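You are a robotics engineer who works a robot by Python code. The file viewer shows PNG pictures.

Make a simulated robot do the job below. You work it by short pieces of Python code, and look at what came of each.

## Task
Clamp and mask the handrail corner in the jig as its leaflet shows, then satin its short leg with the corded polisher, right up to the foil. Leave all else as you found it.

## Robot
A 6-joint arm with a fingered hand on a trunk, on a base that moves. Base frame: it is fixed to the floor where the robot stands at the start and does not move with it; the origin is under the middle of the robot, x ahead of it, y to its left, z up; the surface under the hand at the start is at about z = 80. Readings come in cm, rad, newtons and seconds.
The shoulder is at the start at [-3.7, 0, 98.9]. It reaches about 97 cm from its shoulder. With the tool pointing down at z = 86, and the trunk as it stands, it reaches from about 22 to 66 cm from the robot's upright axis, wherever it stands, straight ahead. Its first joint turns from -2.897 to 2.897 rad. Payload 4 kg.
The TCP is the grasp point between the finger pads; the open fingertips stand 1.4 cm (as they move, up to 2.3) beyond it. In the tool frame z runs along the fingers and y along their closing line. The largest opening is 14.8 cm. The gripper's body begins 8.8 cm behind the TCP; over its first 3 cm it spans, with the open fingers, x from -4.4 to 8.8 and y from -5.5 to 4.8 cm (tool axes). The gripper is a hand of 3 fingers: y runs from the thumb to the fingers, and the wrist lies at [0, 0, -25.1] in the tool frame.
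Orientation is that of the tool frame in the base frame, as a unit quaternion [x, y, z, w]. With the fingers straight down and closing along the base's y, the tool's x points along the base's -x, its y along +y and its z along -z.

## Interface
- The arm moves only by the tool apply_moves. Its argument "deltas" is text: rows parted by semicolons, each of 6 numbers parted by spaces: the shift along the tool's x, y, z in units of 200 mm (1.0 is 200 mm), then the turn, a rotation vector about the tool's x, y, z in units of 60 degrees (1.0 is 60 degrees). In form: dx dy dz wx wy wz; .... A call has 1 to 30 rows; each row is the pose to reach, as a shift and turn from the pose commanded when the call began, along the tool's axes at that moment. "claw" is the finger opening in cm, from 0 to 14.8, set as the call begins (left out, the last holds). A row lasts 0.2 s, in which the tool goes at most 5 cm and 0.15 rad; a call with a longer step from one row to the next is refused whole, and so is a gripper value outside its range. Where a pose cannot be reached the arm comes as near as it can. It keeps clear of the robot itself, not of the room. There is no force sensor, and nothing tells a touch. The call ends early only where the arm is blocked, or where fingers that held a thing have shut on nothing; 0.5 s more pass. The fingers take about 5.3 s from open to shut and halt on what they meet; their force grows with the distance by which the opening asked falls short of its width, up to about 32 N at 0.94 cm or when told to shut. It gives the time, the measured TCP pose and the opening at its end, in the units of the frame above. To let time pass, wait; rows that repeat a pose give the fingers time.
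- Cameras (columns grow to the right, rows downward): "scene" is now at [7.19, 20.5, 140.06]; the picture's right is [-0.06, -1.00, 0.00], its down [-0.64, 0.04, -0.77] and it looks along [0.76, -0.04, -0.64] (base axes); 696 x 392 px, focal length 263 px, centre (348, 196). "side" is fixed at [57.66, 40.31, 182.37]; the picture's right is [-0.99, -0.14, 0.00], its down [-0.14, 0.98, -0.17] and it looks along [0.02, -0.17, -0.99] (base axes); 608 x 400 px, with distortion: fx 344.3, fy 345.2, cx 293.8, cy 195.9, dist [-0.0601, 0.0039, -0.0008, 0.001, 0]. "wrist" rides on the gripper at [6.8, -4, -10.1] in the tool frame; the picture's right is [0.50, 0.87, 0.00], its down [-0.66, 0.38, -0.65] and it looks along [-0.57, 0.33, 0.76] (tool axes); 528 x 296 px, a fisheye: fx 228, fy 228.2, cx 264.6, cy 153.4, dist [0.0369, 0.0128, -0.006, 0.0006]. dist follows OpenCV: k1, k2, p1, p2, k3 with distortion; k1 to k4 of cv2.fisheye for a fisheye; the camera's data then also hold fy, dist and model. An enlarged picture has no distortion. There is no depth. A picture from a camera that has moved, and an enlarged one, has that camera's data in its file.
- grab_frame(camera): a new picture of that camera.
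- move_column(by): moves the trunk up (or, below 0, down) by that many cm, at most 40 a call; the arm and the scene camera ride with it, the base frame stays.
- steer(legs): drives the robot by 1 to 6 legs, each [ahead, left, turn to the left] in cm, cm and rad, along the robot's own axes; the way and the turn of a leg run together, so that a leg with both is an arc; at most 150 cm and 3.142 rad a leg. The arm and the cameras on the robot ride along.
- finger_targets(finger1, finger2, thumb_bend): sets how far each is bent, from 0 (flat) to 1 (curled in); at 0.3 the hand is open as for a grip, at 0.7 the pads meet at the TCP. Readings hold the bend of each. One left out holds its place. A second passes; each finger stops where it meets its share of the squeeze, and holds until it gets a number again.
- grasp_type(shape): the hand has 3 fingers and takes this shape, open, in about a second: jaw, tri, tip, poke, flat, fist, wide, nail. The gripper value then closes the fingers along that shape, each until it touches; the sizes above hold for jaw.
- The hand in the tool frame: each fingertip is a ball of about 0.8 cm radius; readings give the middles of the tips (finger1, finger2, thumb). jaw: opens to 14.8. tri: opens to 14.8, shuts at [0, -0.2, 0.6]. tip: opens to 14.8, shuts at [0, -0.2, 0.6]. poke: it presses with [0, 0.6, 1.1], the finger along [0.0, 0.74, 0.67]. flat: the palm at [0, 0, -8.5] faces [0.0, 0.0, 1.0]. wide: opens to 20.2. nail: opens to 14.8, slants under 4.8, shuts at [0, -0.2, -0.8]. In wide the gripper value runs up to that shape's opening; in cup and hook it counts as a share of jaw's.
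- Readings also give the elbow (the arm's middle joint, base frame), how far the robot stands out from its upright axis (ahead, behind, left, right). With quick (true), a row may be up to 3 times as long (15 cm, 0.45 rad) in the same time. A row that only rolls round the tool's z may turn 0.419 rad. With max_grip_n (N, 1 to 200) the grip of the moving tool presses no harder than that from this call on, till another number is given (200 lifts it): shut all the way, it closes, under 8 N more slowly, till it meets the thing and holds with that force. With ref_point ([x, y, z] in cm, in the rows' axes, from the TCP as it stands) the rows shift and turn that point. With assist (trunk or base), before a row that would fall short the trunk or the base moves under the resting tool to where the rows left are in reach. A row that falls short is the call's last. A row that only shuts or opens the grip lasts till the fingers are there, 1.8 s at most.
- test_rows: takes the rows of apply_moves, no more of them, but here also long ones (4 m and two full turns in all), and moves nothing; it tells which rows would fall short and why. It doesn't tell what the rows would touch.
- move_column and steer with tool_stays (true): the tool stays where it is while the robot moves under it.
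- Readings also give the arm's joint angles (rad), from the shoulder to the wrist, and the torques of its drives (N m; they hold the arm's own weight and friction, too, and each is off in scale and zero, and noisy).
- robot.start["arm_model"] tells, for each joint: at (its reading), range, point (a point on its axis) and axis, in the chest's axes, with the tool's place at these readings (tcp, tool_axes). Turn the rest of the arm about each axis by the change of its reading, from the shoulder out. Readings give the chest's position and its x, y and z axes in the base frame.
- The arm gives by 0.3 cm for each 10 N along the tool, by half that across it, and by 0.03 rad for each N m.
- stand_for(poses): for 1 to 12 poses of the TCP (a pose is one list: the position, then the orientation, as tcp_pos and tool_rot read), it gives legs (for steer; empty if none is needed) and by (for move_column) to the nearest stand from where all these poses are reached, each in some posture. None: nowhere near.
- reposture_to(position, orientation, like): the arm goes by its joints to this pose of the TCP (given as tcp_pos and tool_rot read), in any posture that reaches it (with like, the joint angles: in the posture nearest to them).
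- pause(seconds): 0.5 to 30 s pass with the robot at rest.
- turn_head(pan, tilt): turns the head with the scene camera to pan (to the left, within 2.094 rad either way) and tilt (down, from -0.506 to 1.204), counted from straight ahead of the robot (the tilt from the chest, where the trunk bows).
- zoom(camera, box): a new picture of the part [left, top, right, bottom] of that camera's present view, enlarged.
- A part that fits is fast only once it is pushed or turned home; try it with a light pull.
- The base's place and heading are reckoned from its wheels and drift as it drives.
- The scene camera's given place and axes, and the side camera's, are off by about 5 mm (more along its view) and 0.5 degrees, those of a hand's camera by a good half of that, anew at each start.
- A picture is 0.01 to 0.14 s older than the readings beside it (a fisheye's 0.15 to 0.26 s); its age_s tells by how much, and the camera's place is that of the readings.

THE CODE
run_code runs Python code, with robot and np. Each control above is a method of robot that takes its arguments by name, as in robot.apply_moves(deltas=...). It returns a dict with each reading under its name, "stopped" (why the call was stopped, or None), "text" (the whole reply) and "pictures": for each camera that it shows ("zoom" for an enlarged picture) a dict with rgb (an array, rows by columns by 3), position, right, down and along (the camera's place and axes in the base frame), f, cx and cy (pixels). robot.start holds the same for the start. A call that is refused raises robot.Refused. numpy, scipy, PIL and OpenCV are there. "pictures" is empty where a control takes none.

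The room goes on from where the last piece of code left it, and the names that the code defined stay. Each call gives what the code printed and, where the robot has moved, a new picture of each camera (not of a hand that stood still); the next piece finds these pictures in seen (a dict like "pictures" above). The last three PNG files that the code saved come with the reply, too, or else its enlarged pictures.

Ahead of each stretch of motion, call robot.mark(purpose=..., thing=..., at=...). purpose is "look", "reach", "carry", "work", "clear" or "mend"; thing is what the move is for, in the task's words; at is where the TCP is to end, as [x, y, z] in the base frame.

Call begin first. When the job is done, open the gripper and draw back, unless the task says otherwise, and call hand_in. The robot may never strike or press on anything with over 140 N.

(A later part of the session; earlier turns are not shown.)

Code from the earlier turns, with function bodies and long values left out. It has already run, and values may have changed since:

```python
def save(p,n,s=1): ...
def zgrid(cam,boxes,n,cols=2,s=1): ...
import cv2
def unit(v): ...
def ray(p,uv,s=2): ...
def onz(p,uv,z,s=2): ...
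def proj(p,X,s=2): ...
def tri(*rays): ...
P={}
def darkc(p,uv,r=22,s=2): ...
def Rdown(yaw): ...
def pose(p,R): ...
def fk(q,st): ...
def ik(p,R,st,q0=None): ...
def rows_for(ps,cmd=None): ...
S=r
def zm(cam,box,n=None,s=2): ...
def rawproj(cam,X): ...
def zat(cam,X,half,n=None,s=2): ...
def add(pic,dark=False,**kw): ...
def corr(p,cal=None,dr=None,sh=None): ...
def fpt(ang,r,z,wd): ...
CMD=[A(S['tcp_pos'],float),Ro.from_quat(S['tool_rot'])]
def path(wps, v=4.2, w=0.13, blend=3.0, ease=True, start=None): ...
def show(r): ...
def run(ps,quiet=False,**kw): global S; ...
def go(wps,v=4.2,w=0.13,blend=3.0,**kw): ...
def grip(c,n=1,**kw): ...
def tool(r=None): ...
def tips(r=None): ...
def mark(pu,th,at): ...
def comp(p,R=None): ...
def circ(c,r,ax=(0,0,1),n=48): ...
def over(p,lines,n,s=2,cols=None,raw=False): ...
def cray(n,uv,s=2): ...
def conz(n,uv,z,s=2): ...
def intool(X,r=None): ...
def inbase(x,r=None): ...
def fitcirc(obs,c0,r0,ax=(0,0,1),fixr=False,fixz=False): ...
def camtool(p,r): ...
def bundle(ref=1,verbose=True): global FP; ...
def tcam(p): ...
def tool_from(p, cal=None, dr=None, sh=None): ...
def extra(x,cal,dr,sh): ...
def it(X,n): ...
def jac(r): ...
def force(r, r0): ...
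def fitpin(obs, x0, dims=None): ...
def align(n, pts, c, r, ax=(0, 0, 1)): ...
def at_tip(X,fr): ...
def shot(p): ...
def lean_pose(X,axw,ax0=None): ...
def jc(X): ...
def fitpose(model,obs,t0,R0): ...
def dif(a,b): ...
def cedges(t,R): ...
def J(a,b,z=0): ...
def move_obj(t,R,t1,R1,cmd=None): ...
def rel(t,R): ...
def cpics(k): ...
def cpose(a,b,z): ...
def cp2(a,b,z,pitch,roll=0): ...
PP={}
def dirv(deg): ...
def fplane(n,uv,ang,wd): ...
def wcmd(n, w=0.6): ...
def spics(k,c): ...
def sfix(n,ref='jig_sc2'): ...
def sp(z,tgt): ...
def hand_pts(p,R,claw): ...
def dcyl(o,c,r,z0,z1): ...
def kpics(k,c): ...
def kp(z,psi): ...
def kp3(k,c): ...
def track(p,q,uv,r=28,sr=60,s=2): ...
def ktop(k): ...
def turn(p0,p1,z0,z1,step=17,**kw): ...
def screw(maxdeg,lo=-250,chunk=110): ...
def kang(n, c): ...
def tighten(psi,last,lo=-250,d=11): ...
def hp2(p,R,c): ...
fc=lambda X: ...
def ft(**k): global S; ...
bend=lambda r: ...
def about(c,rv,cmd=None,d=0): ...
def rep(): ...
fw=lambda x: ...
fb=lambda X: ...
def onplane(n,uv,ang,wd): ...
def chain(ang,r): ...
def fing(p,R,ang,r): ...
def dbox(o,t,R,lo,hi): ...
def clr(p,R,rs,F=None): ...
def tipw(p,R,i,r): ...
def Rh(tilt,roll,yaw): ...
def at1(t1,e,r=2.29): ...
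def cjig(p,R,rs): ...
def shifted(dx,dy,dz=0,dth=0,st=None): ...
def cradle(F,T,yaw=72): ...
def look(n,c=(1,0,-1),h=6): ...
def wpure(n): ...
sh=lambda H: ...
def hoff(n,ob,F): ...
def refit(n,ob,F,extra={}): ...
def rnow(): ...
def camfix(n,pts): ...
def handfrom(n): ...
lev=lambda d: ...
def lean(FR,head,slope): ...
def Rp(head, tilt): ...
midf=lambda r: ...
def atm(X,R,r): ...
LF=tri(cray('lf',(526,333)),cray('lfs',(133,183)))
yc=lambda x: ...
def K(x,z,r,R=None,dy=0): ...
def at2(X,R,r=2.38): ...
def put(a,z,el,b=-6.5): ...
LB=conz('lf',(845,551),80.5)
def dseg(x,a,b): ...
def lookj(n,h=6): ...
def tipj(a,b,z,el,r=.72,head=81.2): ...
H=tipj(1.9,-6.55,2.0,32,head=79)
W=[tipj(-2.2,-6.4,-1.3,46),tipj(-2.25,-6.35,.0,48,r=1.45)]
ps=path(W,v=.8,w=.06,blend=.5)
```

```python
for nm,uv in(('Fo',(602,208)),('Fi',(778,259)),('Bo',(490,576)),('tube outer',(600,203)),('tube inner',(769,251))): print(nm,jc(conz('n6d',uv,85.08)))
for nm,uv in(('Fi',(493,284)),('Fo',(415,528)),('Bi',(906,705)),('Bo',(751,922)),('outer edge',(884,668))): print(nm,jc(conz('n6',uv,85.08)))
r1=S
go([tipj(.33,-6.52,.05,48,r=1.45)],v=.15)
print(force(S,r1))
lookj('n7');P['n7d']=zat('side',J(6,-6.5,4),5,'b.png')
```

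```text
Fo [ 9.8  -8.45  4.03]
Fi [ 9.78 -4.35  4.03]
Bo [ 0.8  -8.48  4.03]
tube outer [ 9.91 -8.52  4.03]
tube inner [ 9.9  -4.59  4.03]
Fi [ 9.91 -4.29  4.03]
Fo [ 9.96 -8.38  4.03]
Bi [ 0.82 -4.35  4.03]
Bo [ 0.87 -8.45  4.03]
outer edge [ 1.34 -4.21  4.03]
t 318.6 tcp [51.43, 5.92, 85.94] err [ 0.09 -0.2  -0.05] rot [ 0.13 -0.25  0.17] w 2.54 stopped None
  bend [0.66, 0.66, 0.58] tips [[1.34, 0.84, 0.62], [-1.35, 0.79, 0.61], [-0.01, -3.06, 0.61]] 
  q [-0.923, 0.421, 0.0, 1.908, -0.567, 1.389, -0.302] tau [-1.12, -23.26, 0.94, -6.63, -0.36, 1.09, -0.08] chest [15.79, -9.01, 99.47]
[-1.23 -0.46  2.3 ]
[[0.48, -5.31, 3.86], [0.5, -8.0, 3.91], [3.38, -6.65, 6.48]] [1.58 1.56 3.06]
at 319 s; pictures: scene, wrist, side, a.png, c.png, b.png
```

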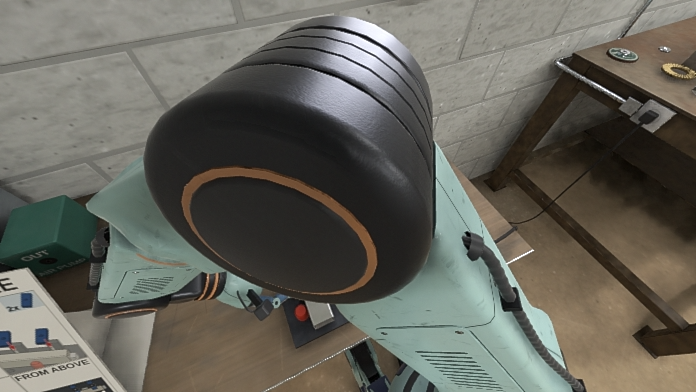

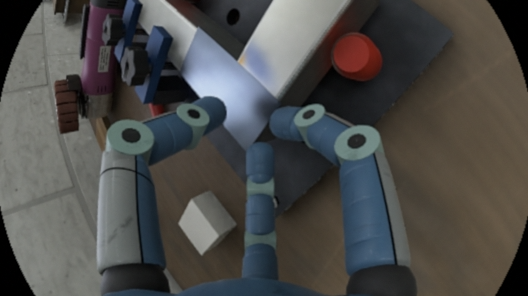

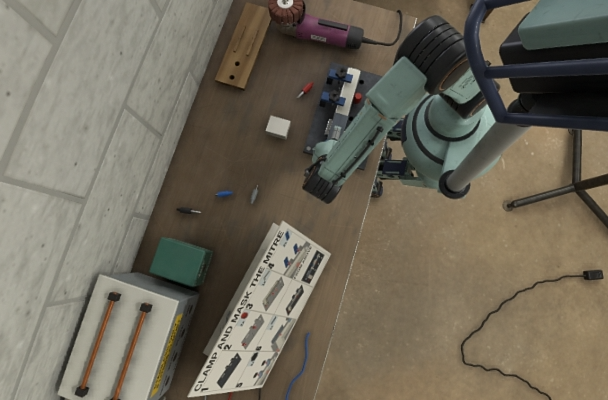

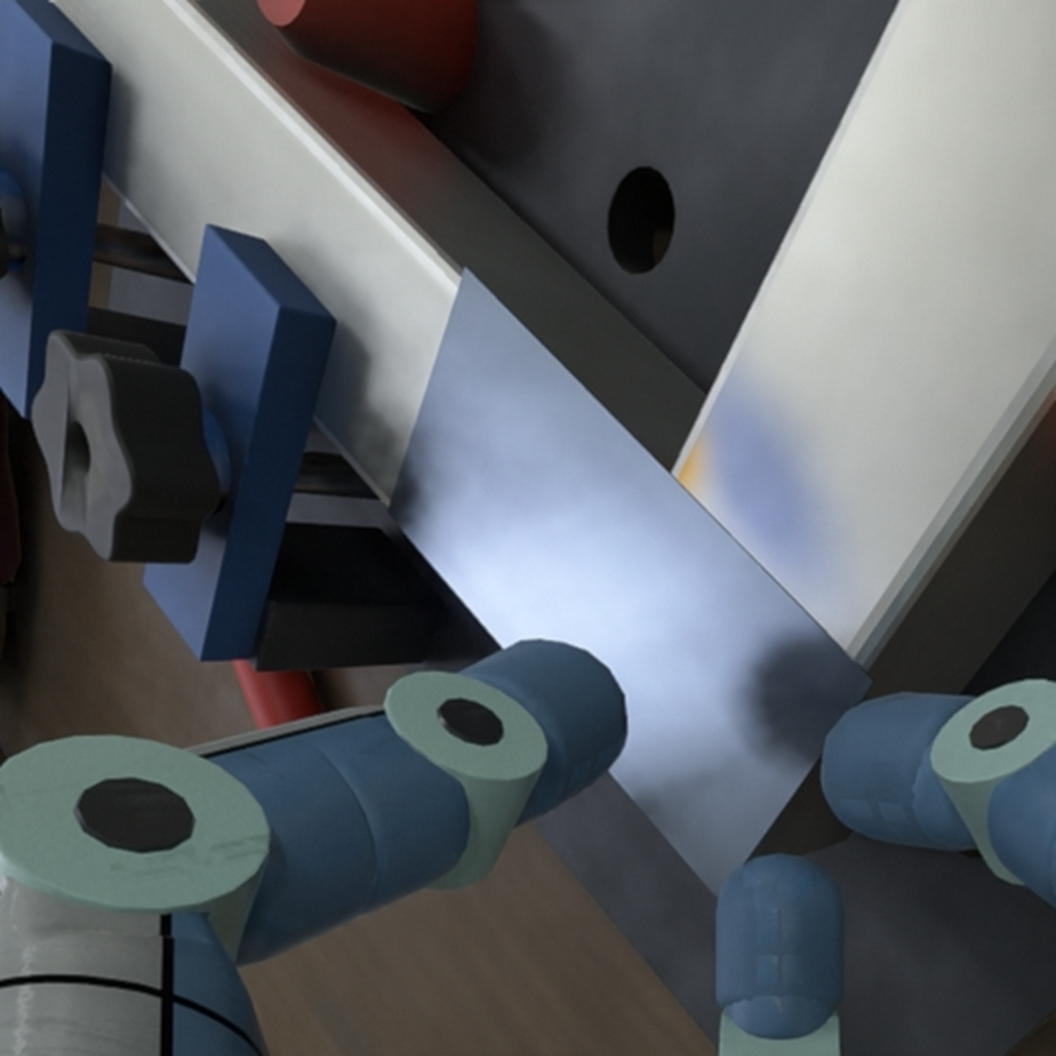

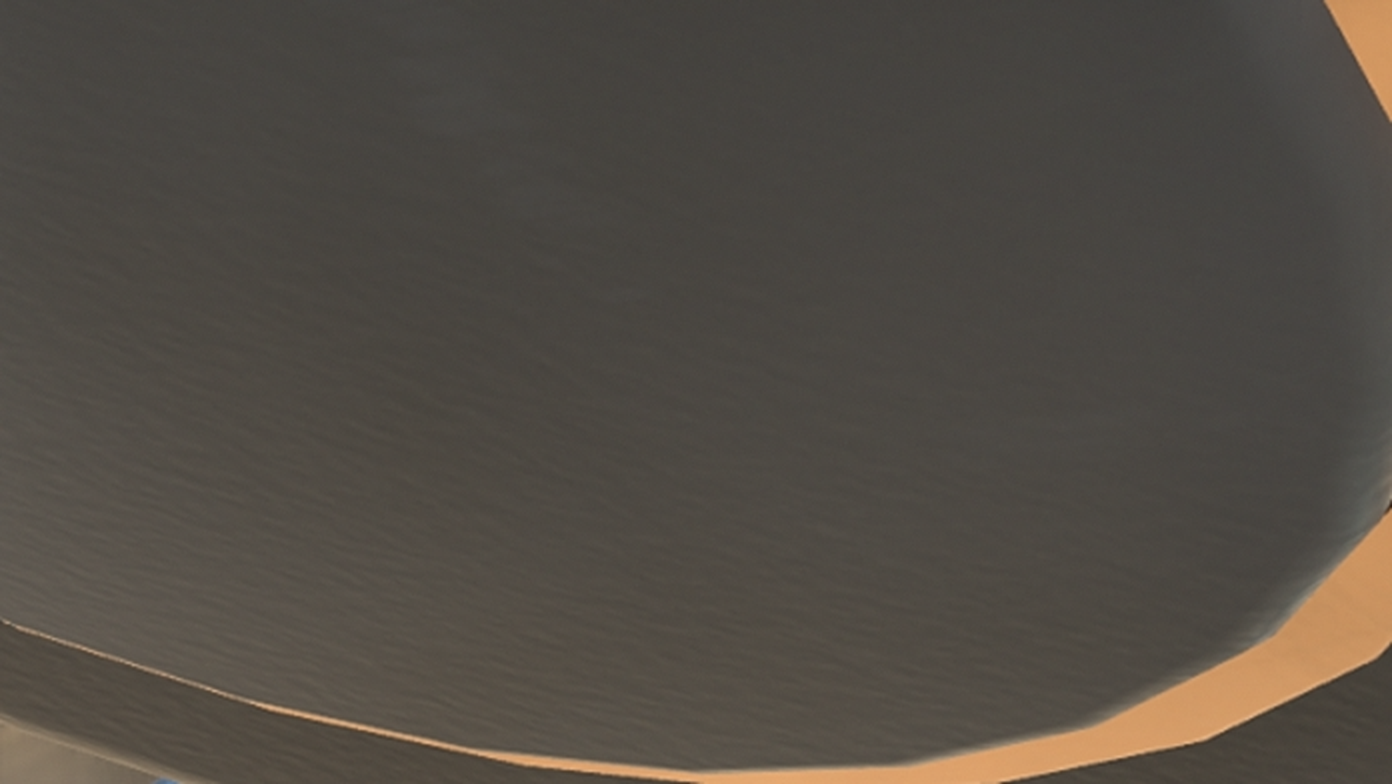

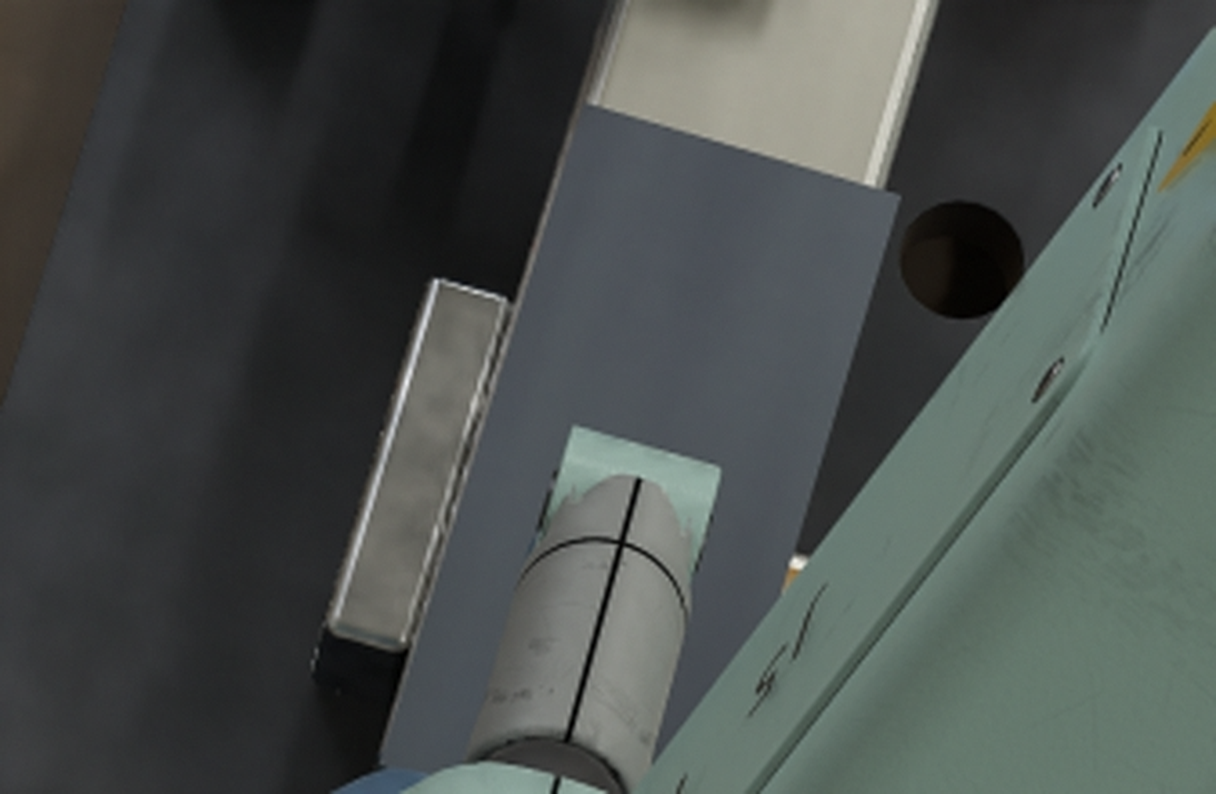

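```python
Rv=Rp(81.2,0)
a=tipj(-.1,-6.5,1.2,52,r=1.45);b=(J(3.2,-6.4,7.3),Rp(81.2,12));c=(J(4.7,-6.35,6.3),Rv)
ps=path([a,b,c],v=1.3,w=.12,blend=1)
print([min(cjig(*q,(1.5,1.5,3)).values()) for q in ps])
mark('work','foil',J(4.7,-6.35,4.9))
run(ps,quiet=True);r1=S
go([(J(4.7,-6.35,4.9),Rv)],v=.4)
print(force(S,r1))
lookj('n8');P['n8d']=zat('side',J(6,-6.5,4),5,'b.png')
```

```text
[0.34, 0.81, 0.83, 0.99, 1.34, 1.57, 1.33, 1.03, 0.88]
t 322.1 tcp [50.81, 1.8, 86.74] err [ 0.28 -0.2   0.79] rot [0.   0.   0.08] w 2.42 stopped None
  bend [0.66, 0.66, 0.58] tips [[1.25, 0.63, 0.41], [-1.41, 0.79, 0.46], [0.03, -2.98, 0.47]] 
  q [-0.541, -0.047, 0.0, 2.306, -0.157, 0.714, -0.923] tau [0.77, -3.72, 0.5, -1.57, -0.15, 0.1, 0.02] chest [15.74, -9.08, 99.45]
[  1.55   0.99 -27.37]
[[4.23, -5.41, 5.28], [4.06, -8.07, 5.23], [7.84, -6.63, 5.22]] [1.4  1.62 2.98]
at 322 s; pictures: scene, wrist, side, a.png, c.png, b.png
```

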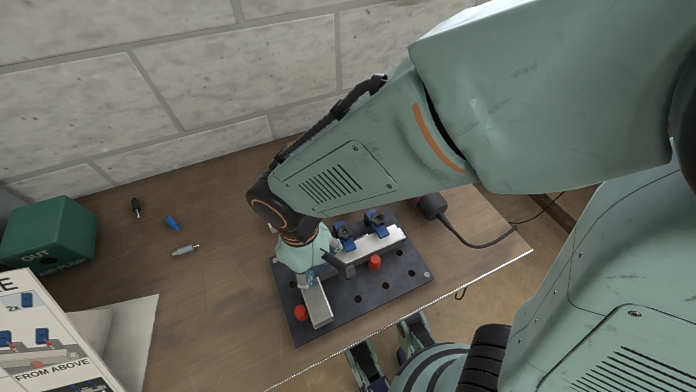

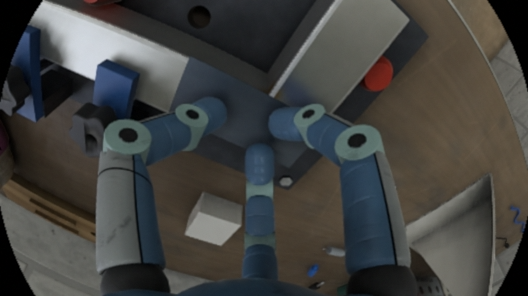

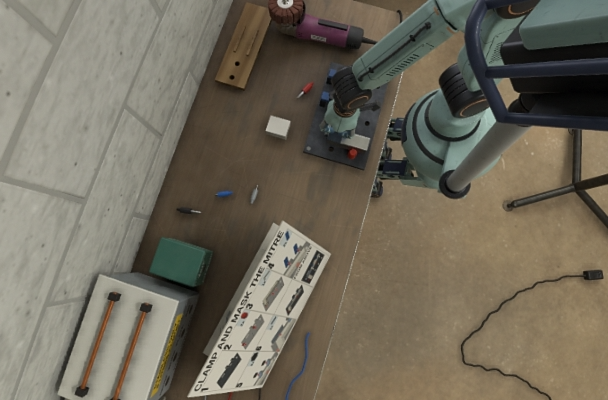

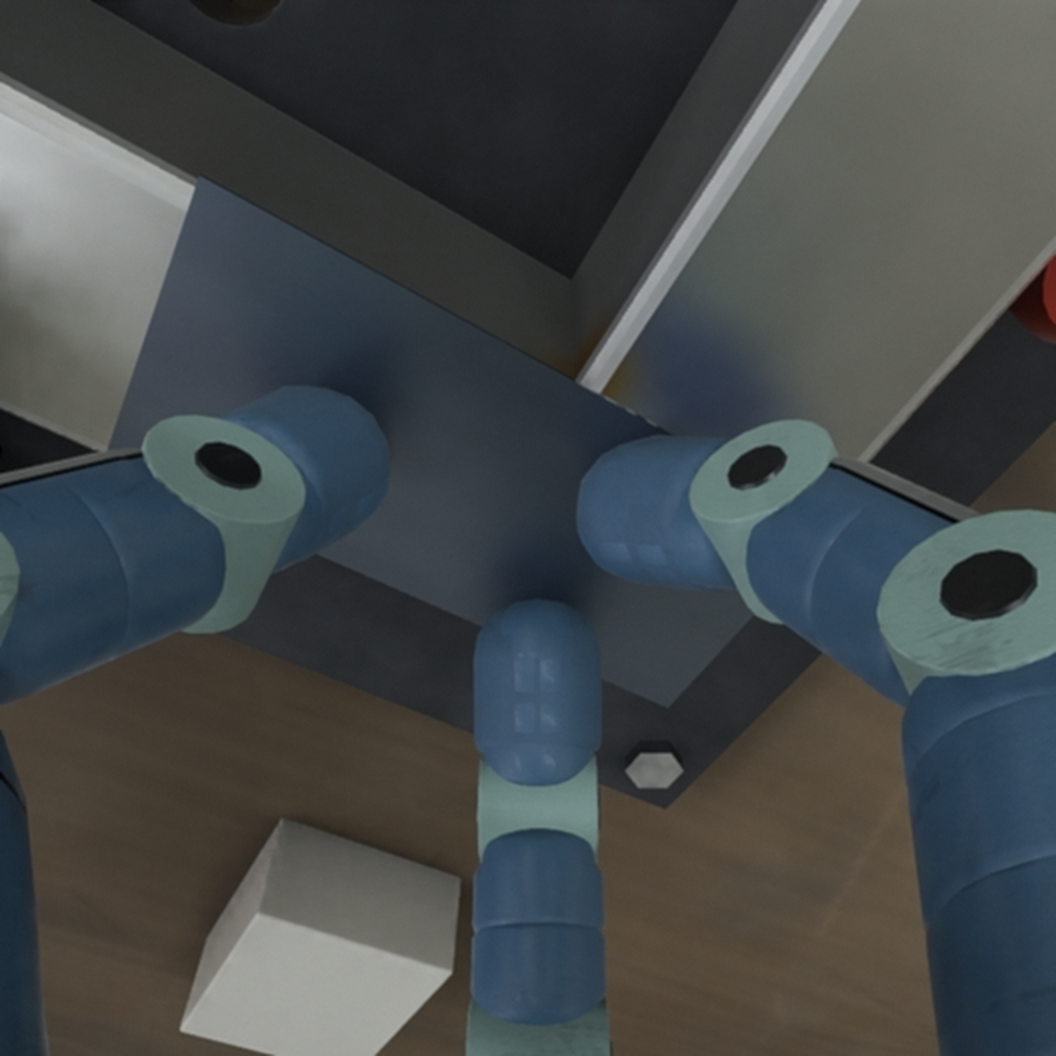

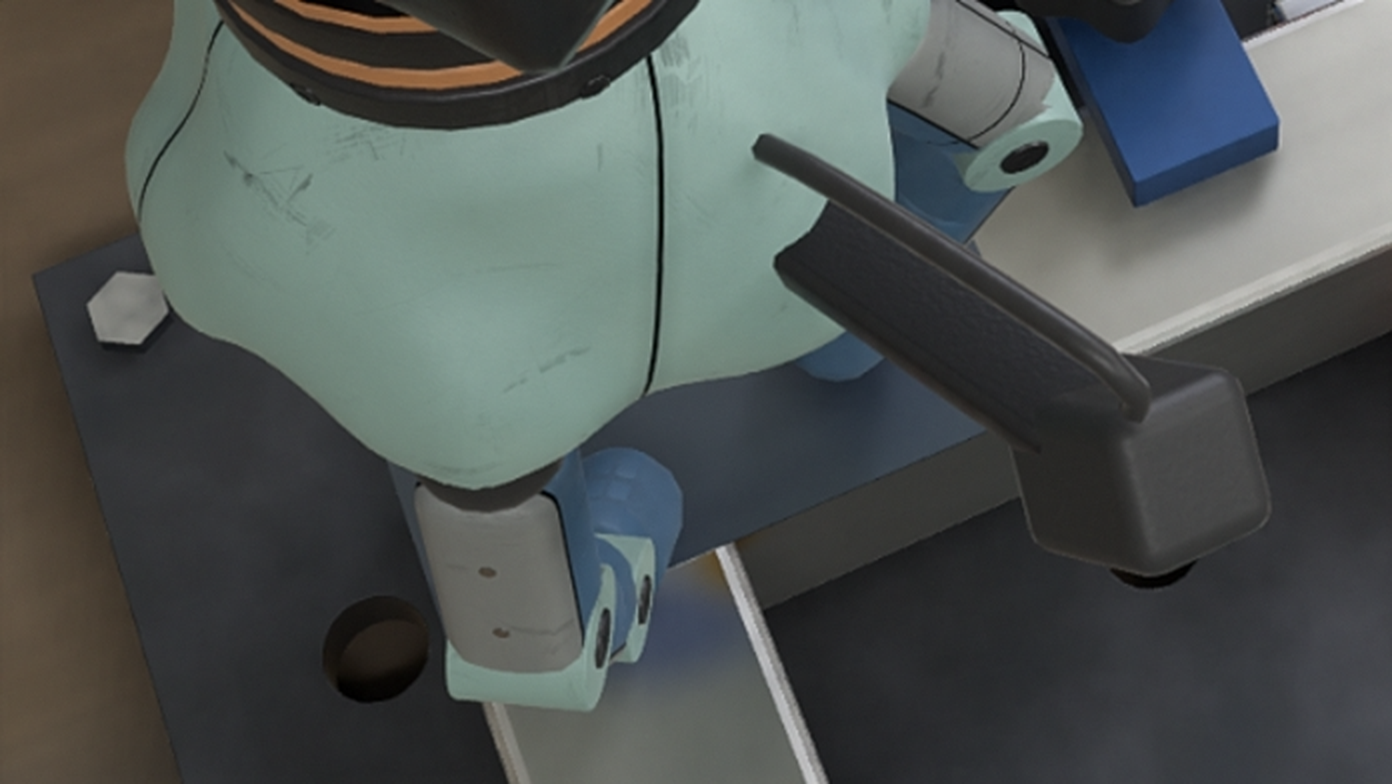

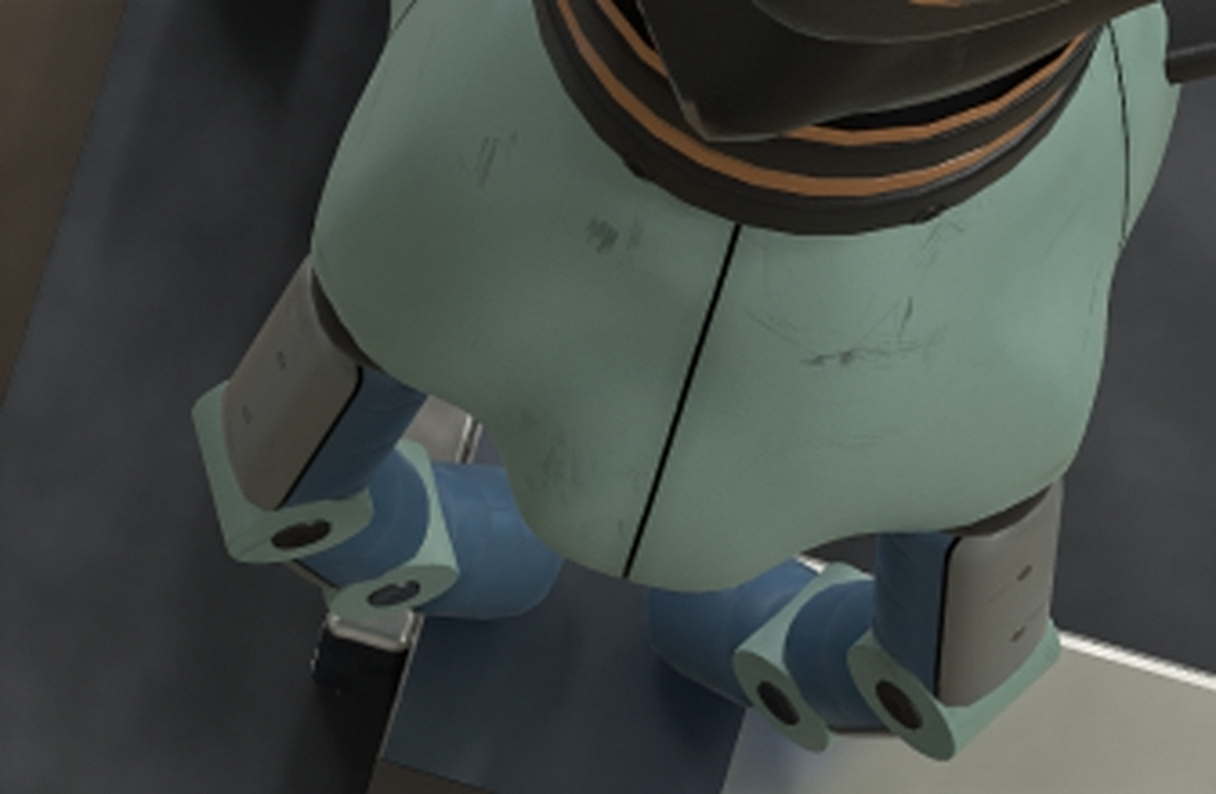

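```python
mark('work','foil',J(4.7,-6.85,5.55))
run([(J(4.7,-6.35,5.2),Rv),(J(4.8,-6.5,5.5),Rv),(J(4.8,-6.7,5.5),Rv),(J(4.8,-6.9,5.5),Rv),(J(4.8,-7.05,5.5),Rv)])
print(force(S,r1))
P['n9']=zat('wrist',J(5,-6.5,5),6,'a.png');P['n9d']=zat('side',J(6,-6.5,4),5,'b.png')
def crop(n,b,s=4): return cv2.resize(P[n]['rgb'][b[1]//2:b[3]//2,b[0]//2:b[2]//2],None,fx=s,fy=s,interpolation=cv2.INTER_CUBIC)
save(np.vstack([crop(n,(300,600,800,790),5) for n in('n7d','n8d','n9d')]),'c.png')
```

```text
t 323.6 tcp [51.29, 1.59, 86.64] err [ 0.08 -0.2   0.09] rot [-0.1   0.24 -0.03] w 2.46 stopped None
  bend [0.66, 0.66, 0.57] tips [[1.25, 0.65, 0.53], [-1.36, 0.87, 0.45], [0.03, -2.98, 0.47]] 
  q [-0.529, -0.038, 0.0, 2.29, -0.15, 0.724, -0.941] tau [1.1, -11.19, 0.54, -6.51, -0.23, -0.25, -0.05] chest [15.78, -9.06, 99.44]
[ 1.95 -1.37 -5.96]
at 324 s; pictures: scene, wrist, side, a.png, b.png, c.png
```

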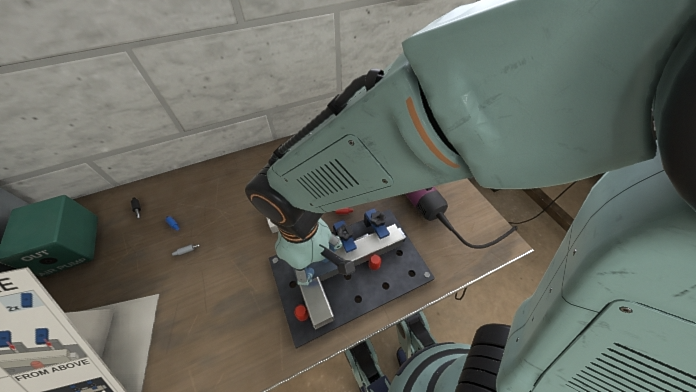

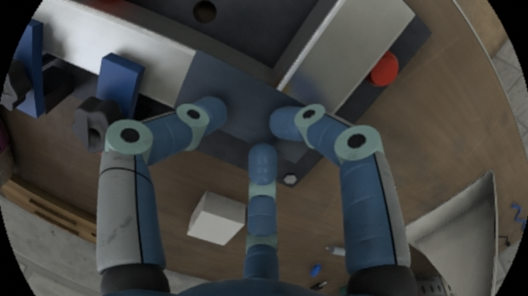

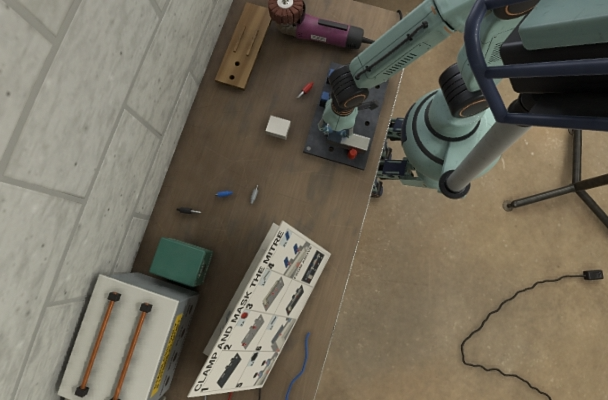

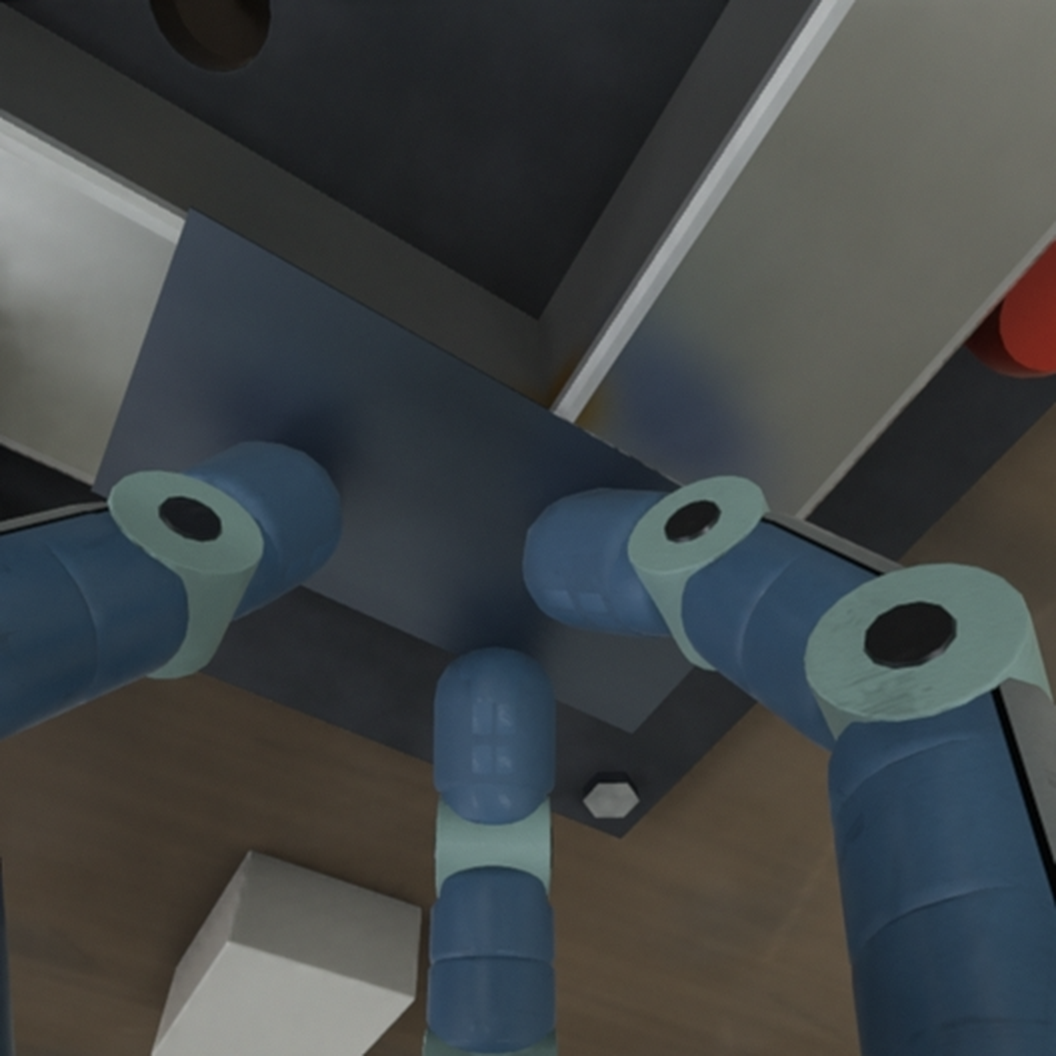

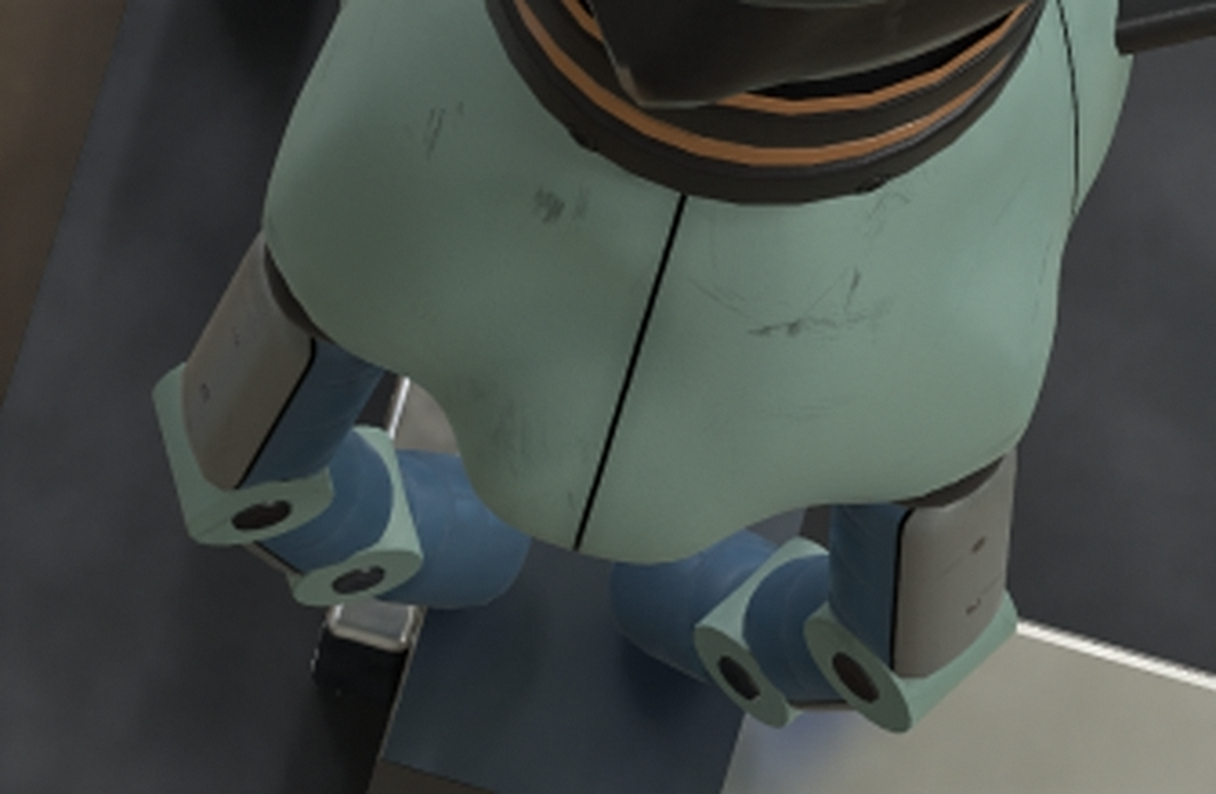

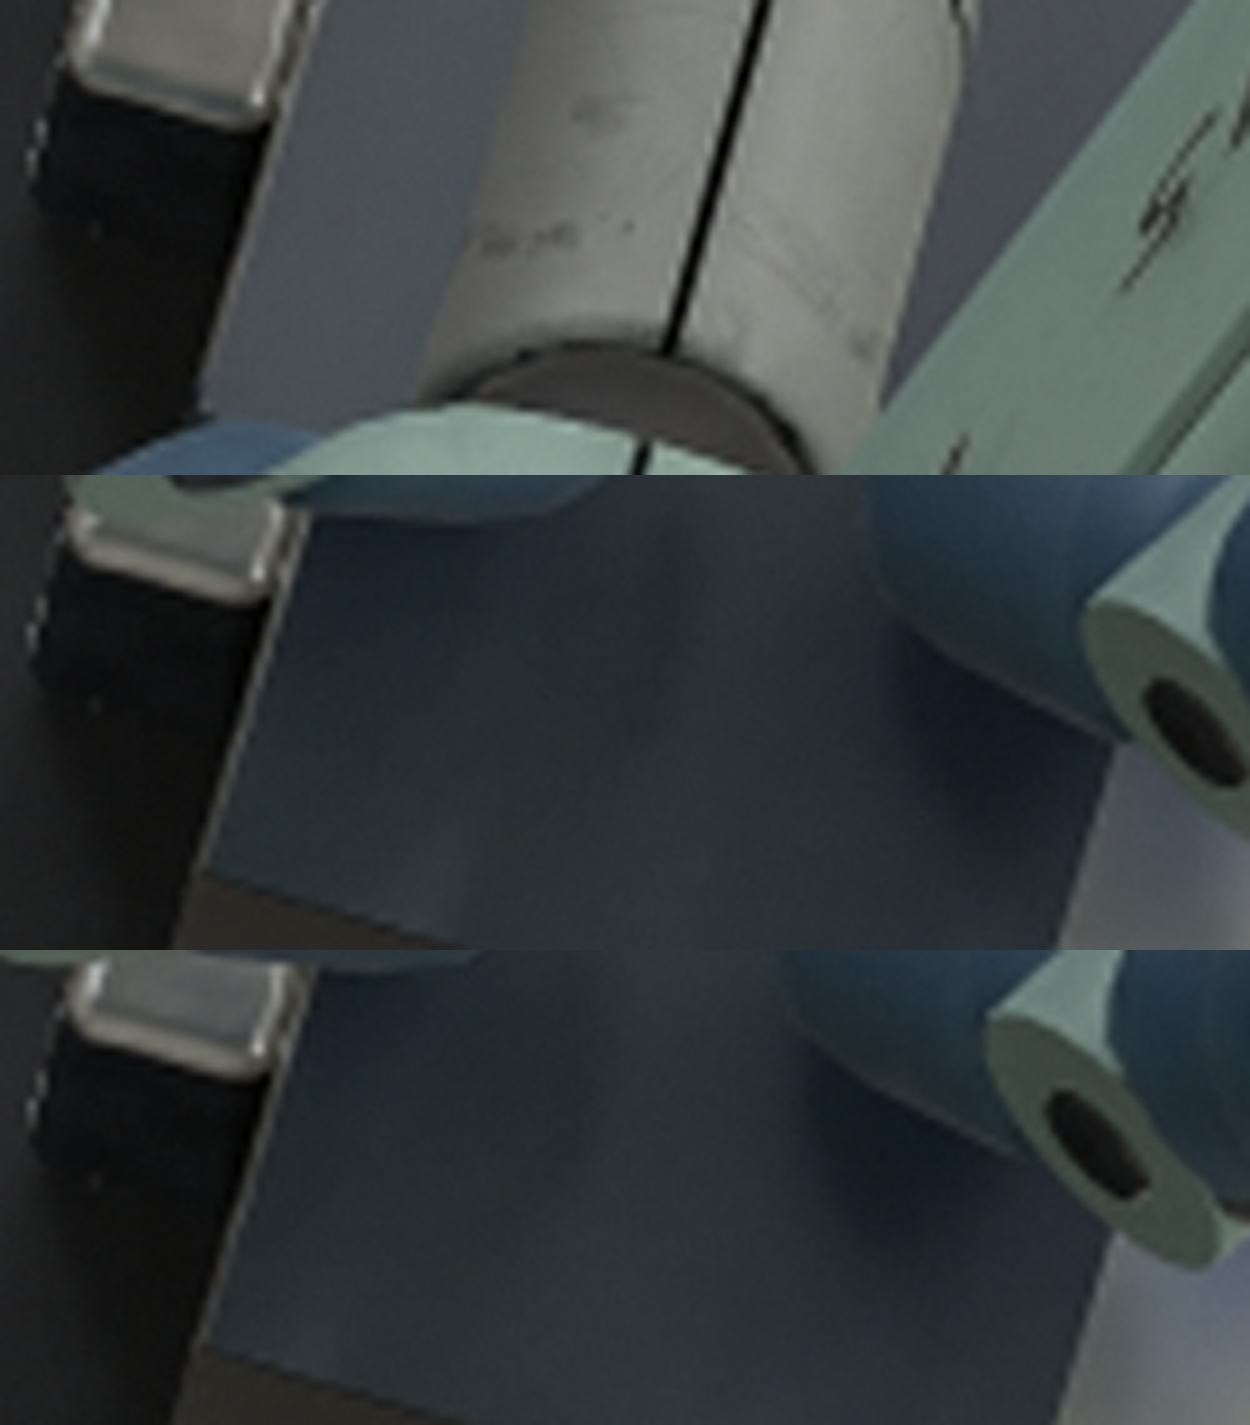

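```python
import inspect
save(P['pol_sc4'],'a.png',2);save(P['pol_side3'],'b.png',2);save(P['polw5'],'c.png',2)
for n in ['pol_sc4','pol_side3','polw5','polw4','polw3','pol_sc2','pol_sc3','pol_scene','pol_w','polw2']: print(n,P[n]['rgb'].shape,np.round(P[n]['position'],1),P[n].get('stand'))
```

```text
pol_sc4 (392, 696, 3) [ 30.3   6.9 138. ] 1
pol_side3 (397, 608, 3) [ 57.7  40.3 182.4] 1
polw5 (528, 528, 3) [ 59.4 -17.1  97.8] 1
polw4 (528, 528, 3) [ 47.  -15.   97.2] 1
polw3 (528, 528, 3) [ 47.3 -14.7 100.5] 1
pol_sc2 (392, 696, 3) [ 30.3   6.9 138. ] 1
pol_sc3 (392, 696, 3) [ 30.3   6.9 138. ] 1
pol_scene (392, 696, 3) [  7.2  20.5 140.1] 0
pol_w (528, 528, 3) [40.  -4.3 93.4] 1
polw2 (528, 528, 3) [ 84.1 -29.8  96.2] 1
at 324 s; pictures: a.png, b.png, c.png
```

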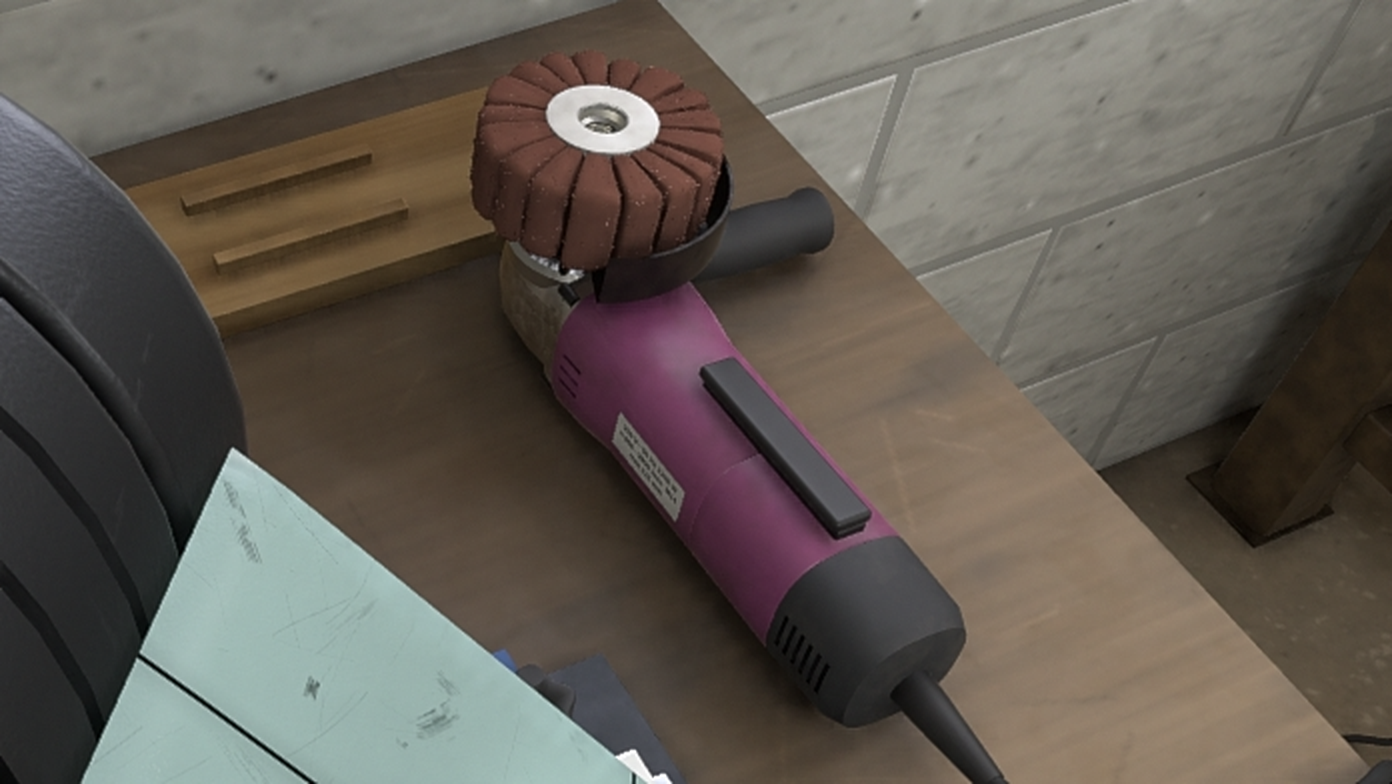

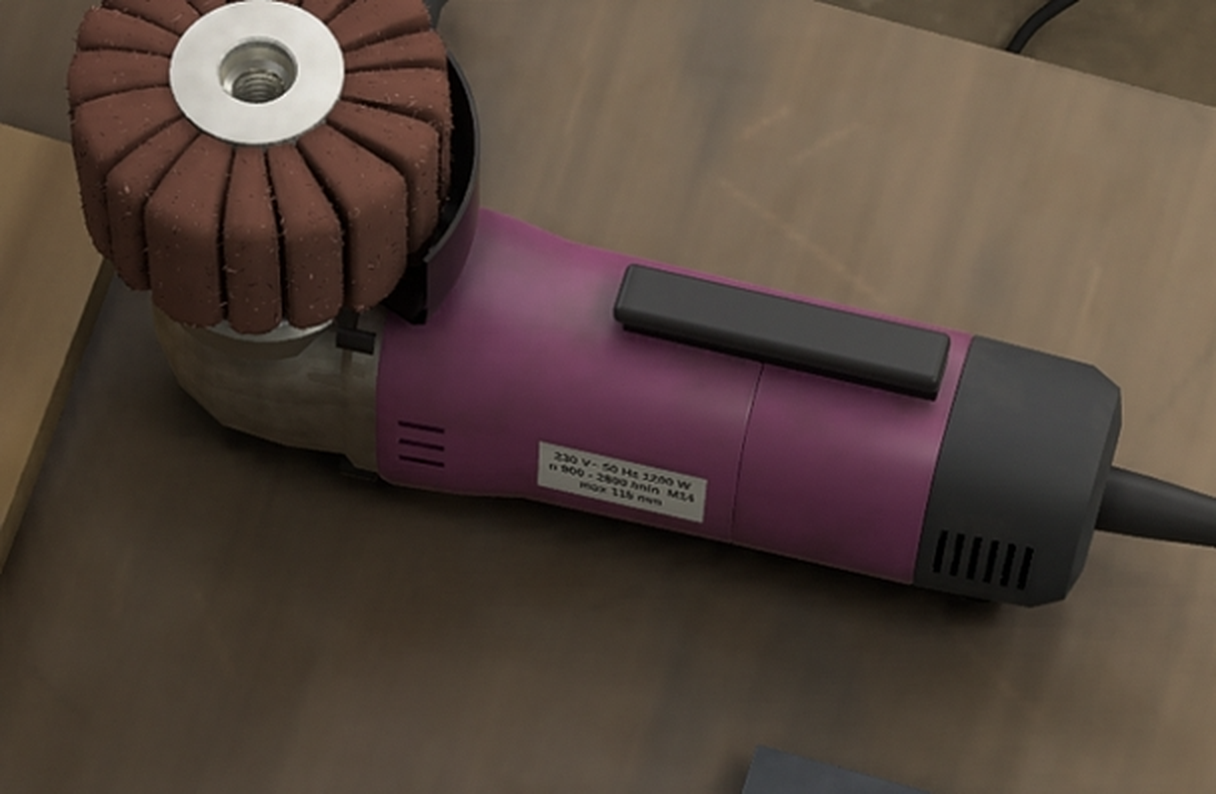

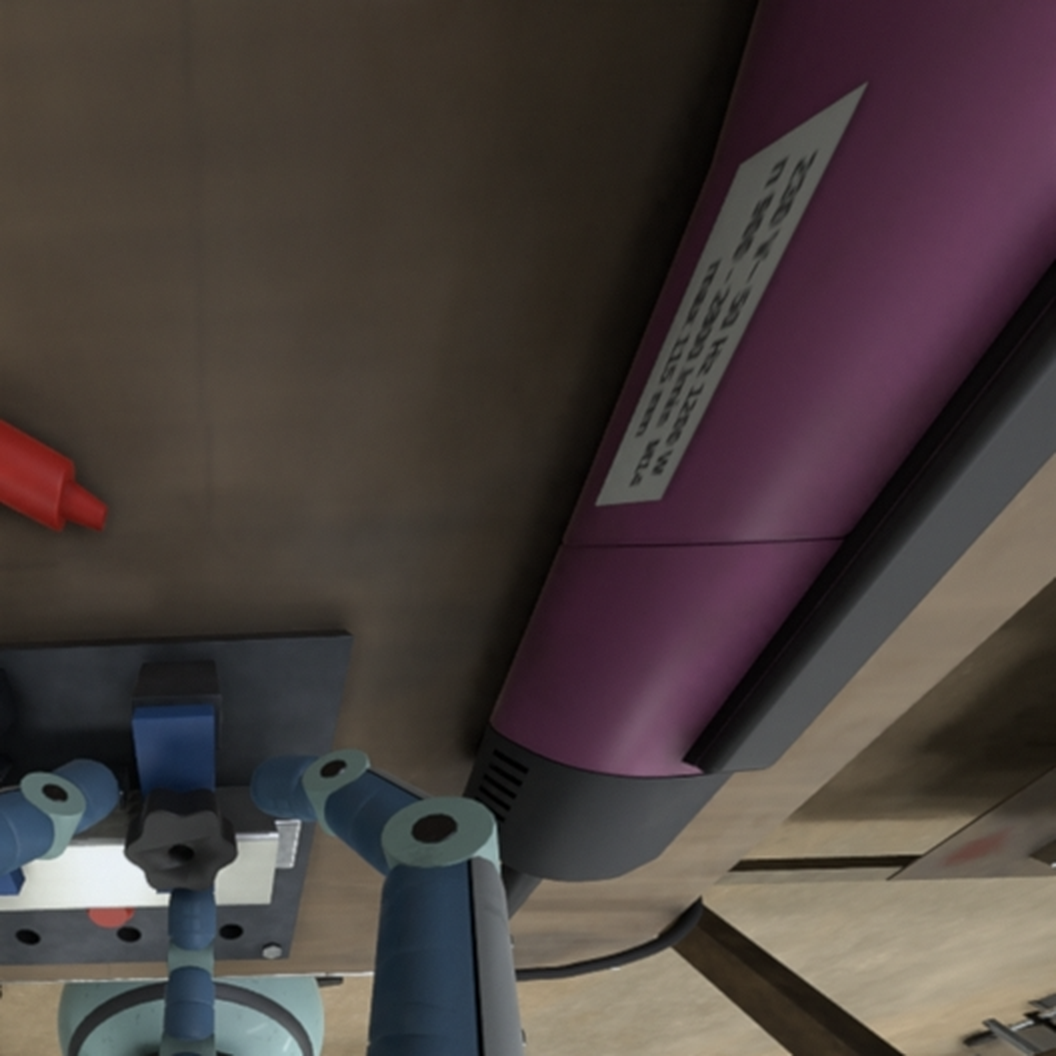

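```python
save(P['polw4'],'a.png',2);save(P['polw3'],'b.png',2);save(P['polw2'],'c.png',2)
print(PP)
print(S['text'])
```

```text
{'pad_FL': array([ 60.87, -31.45,  87.39]), 'pad_FR': array([ 60.63, -32.96,  87.43]), 'pad_RL': array([ 51.53, -29.98,  88.05]), 'pad_RR': array([ 51.34, -31.65,  87.92]), 'boot': array([ 46.1 , -30.21,  83.66]), 'lab_FT': array([ 62.57, -29.07,  84.61]), 'lab_FB': array([ 62.49, -28.89,  82.84]), 'lab_RT': array([ 57.58, -28.44,  84.77]), 'lab_RB': array([ 57.55, -28.28,  82.99])}
time_s: 323.6
tcp_pos: [51.29, 1.59, 86.64]
tool_rot: [0.077, 0.997, -0.001, -0.002]
gripper_width: 2.46
shape: fingers
bend: [0.66, 0.66, 0.57]
fingertips: [[1.25, 0.65, 0.53], [-1.36, 0.87, 0.45], [0.03, -2.98, 0.47]]
joint angles: [-0.529, -0.038, 0.0, 2.29, -0.15, 0.724, -0.941]
joint torques: [1.1, -11.19, 0.54, -6.51, -0.23, -0.25, -0.05]
elbow: [28.28, -9.52, 135.16]
joints allow a turn about the tool's z of: [3.84, -2.094]
trunk travel left (down, up): [-13.8, 17.9]
robot x, y, heading: [22.16, -9.92, -0.159]
stands out: [32.8, 31.7, 35.4, 26.0]
chest position: [15.78, -9.06, 99.44]
chest axes: [[0.9678, -0.1524, -0.2002], [0.1555, 0.9878, 0.0001], [0.1977, -0.0312, 0.9798]]
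head pan, tilt: [-0.422, 0.951]
at 324 s; pictures: a.png, b.png, c.png
```

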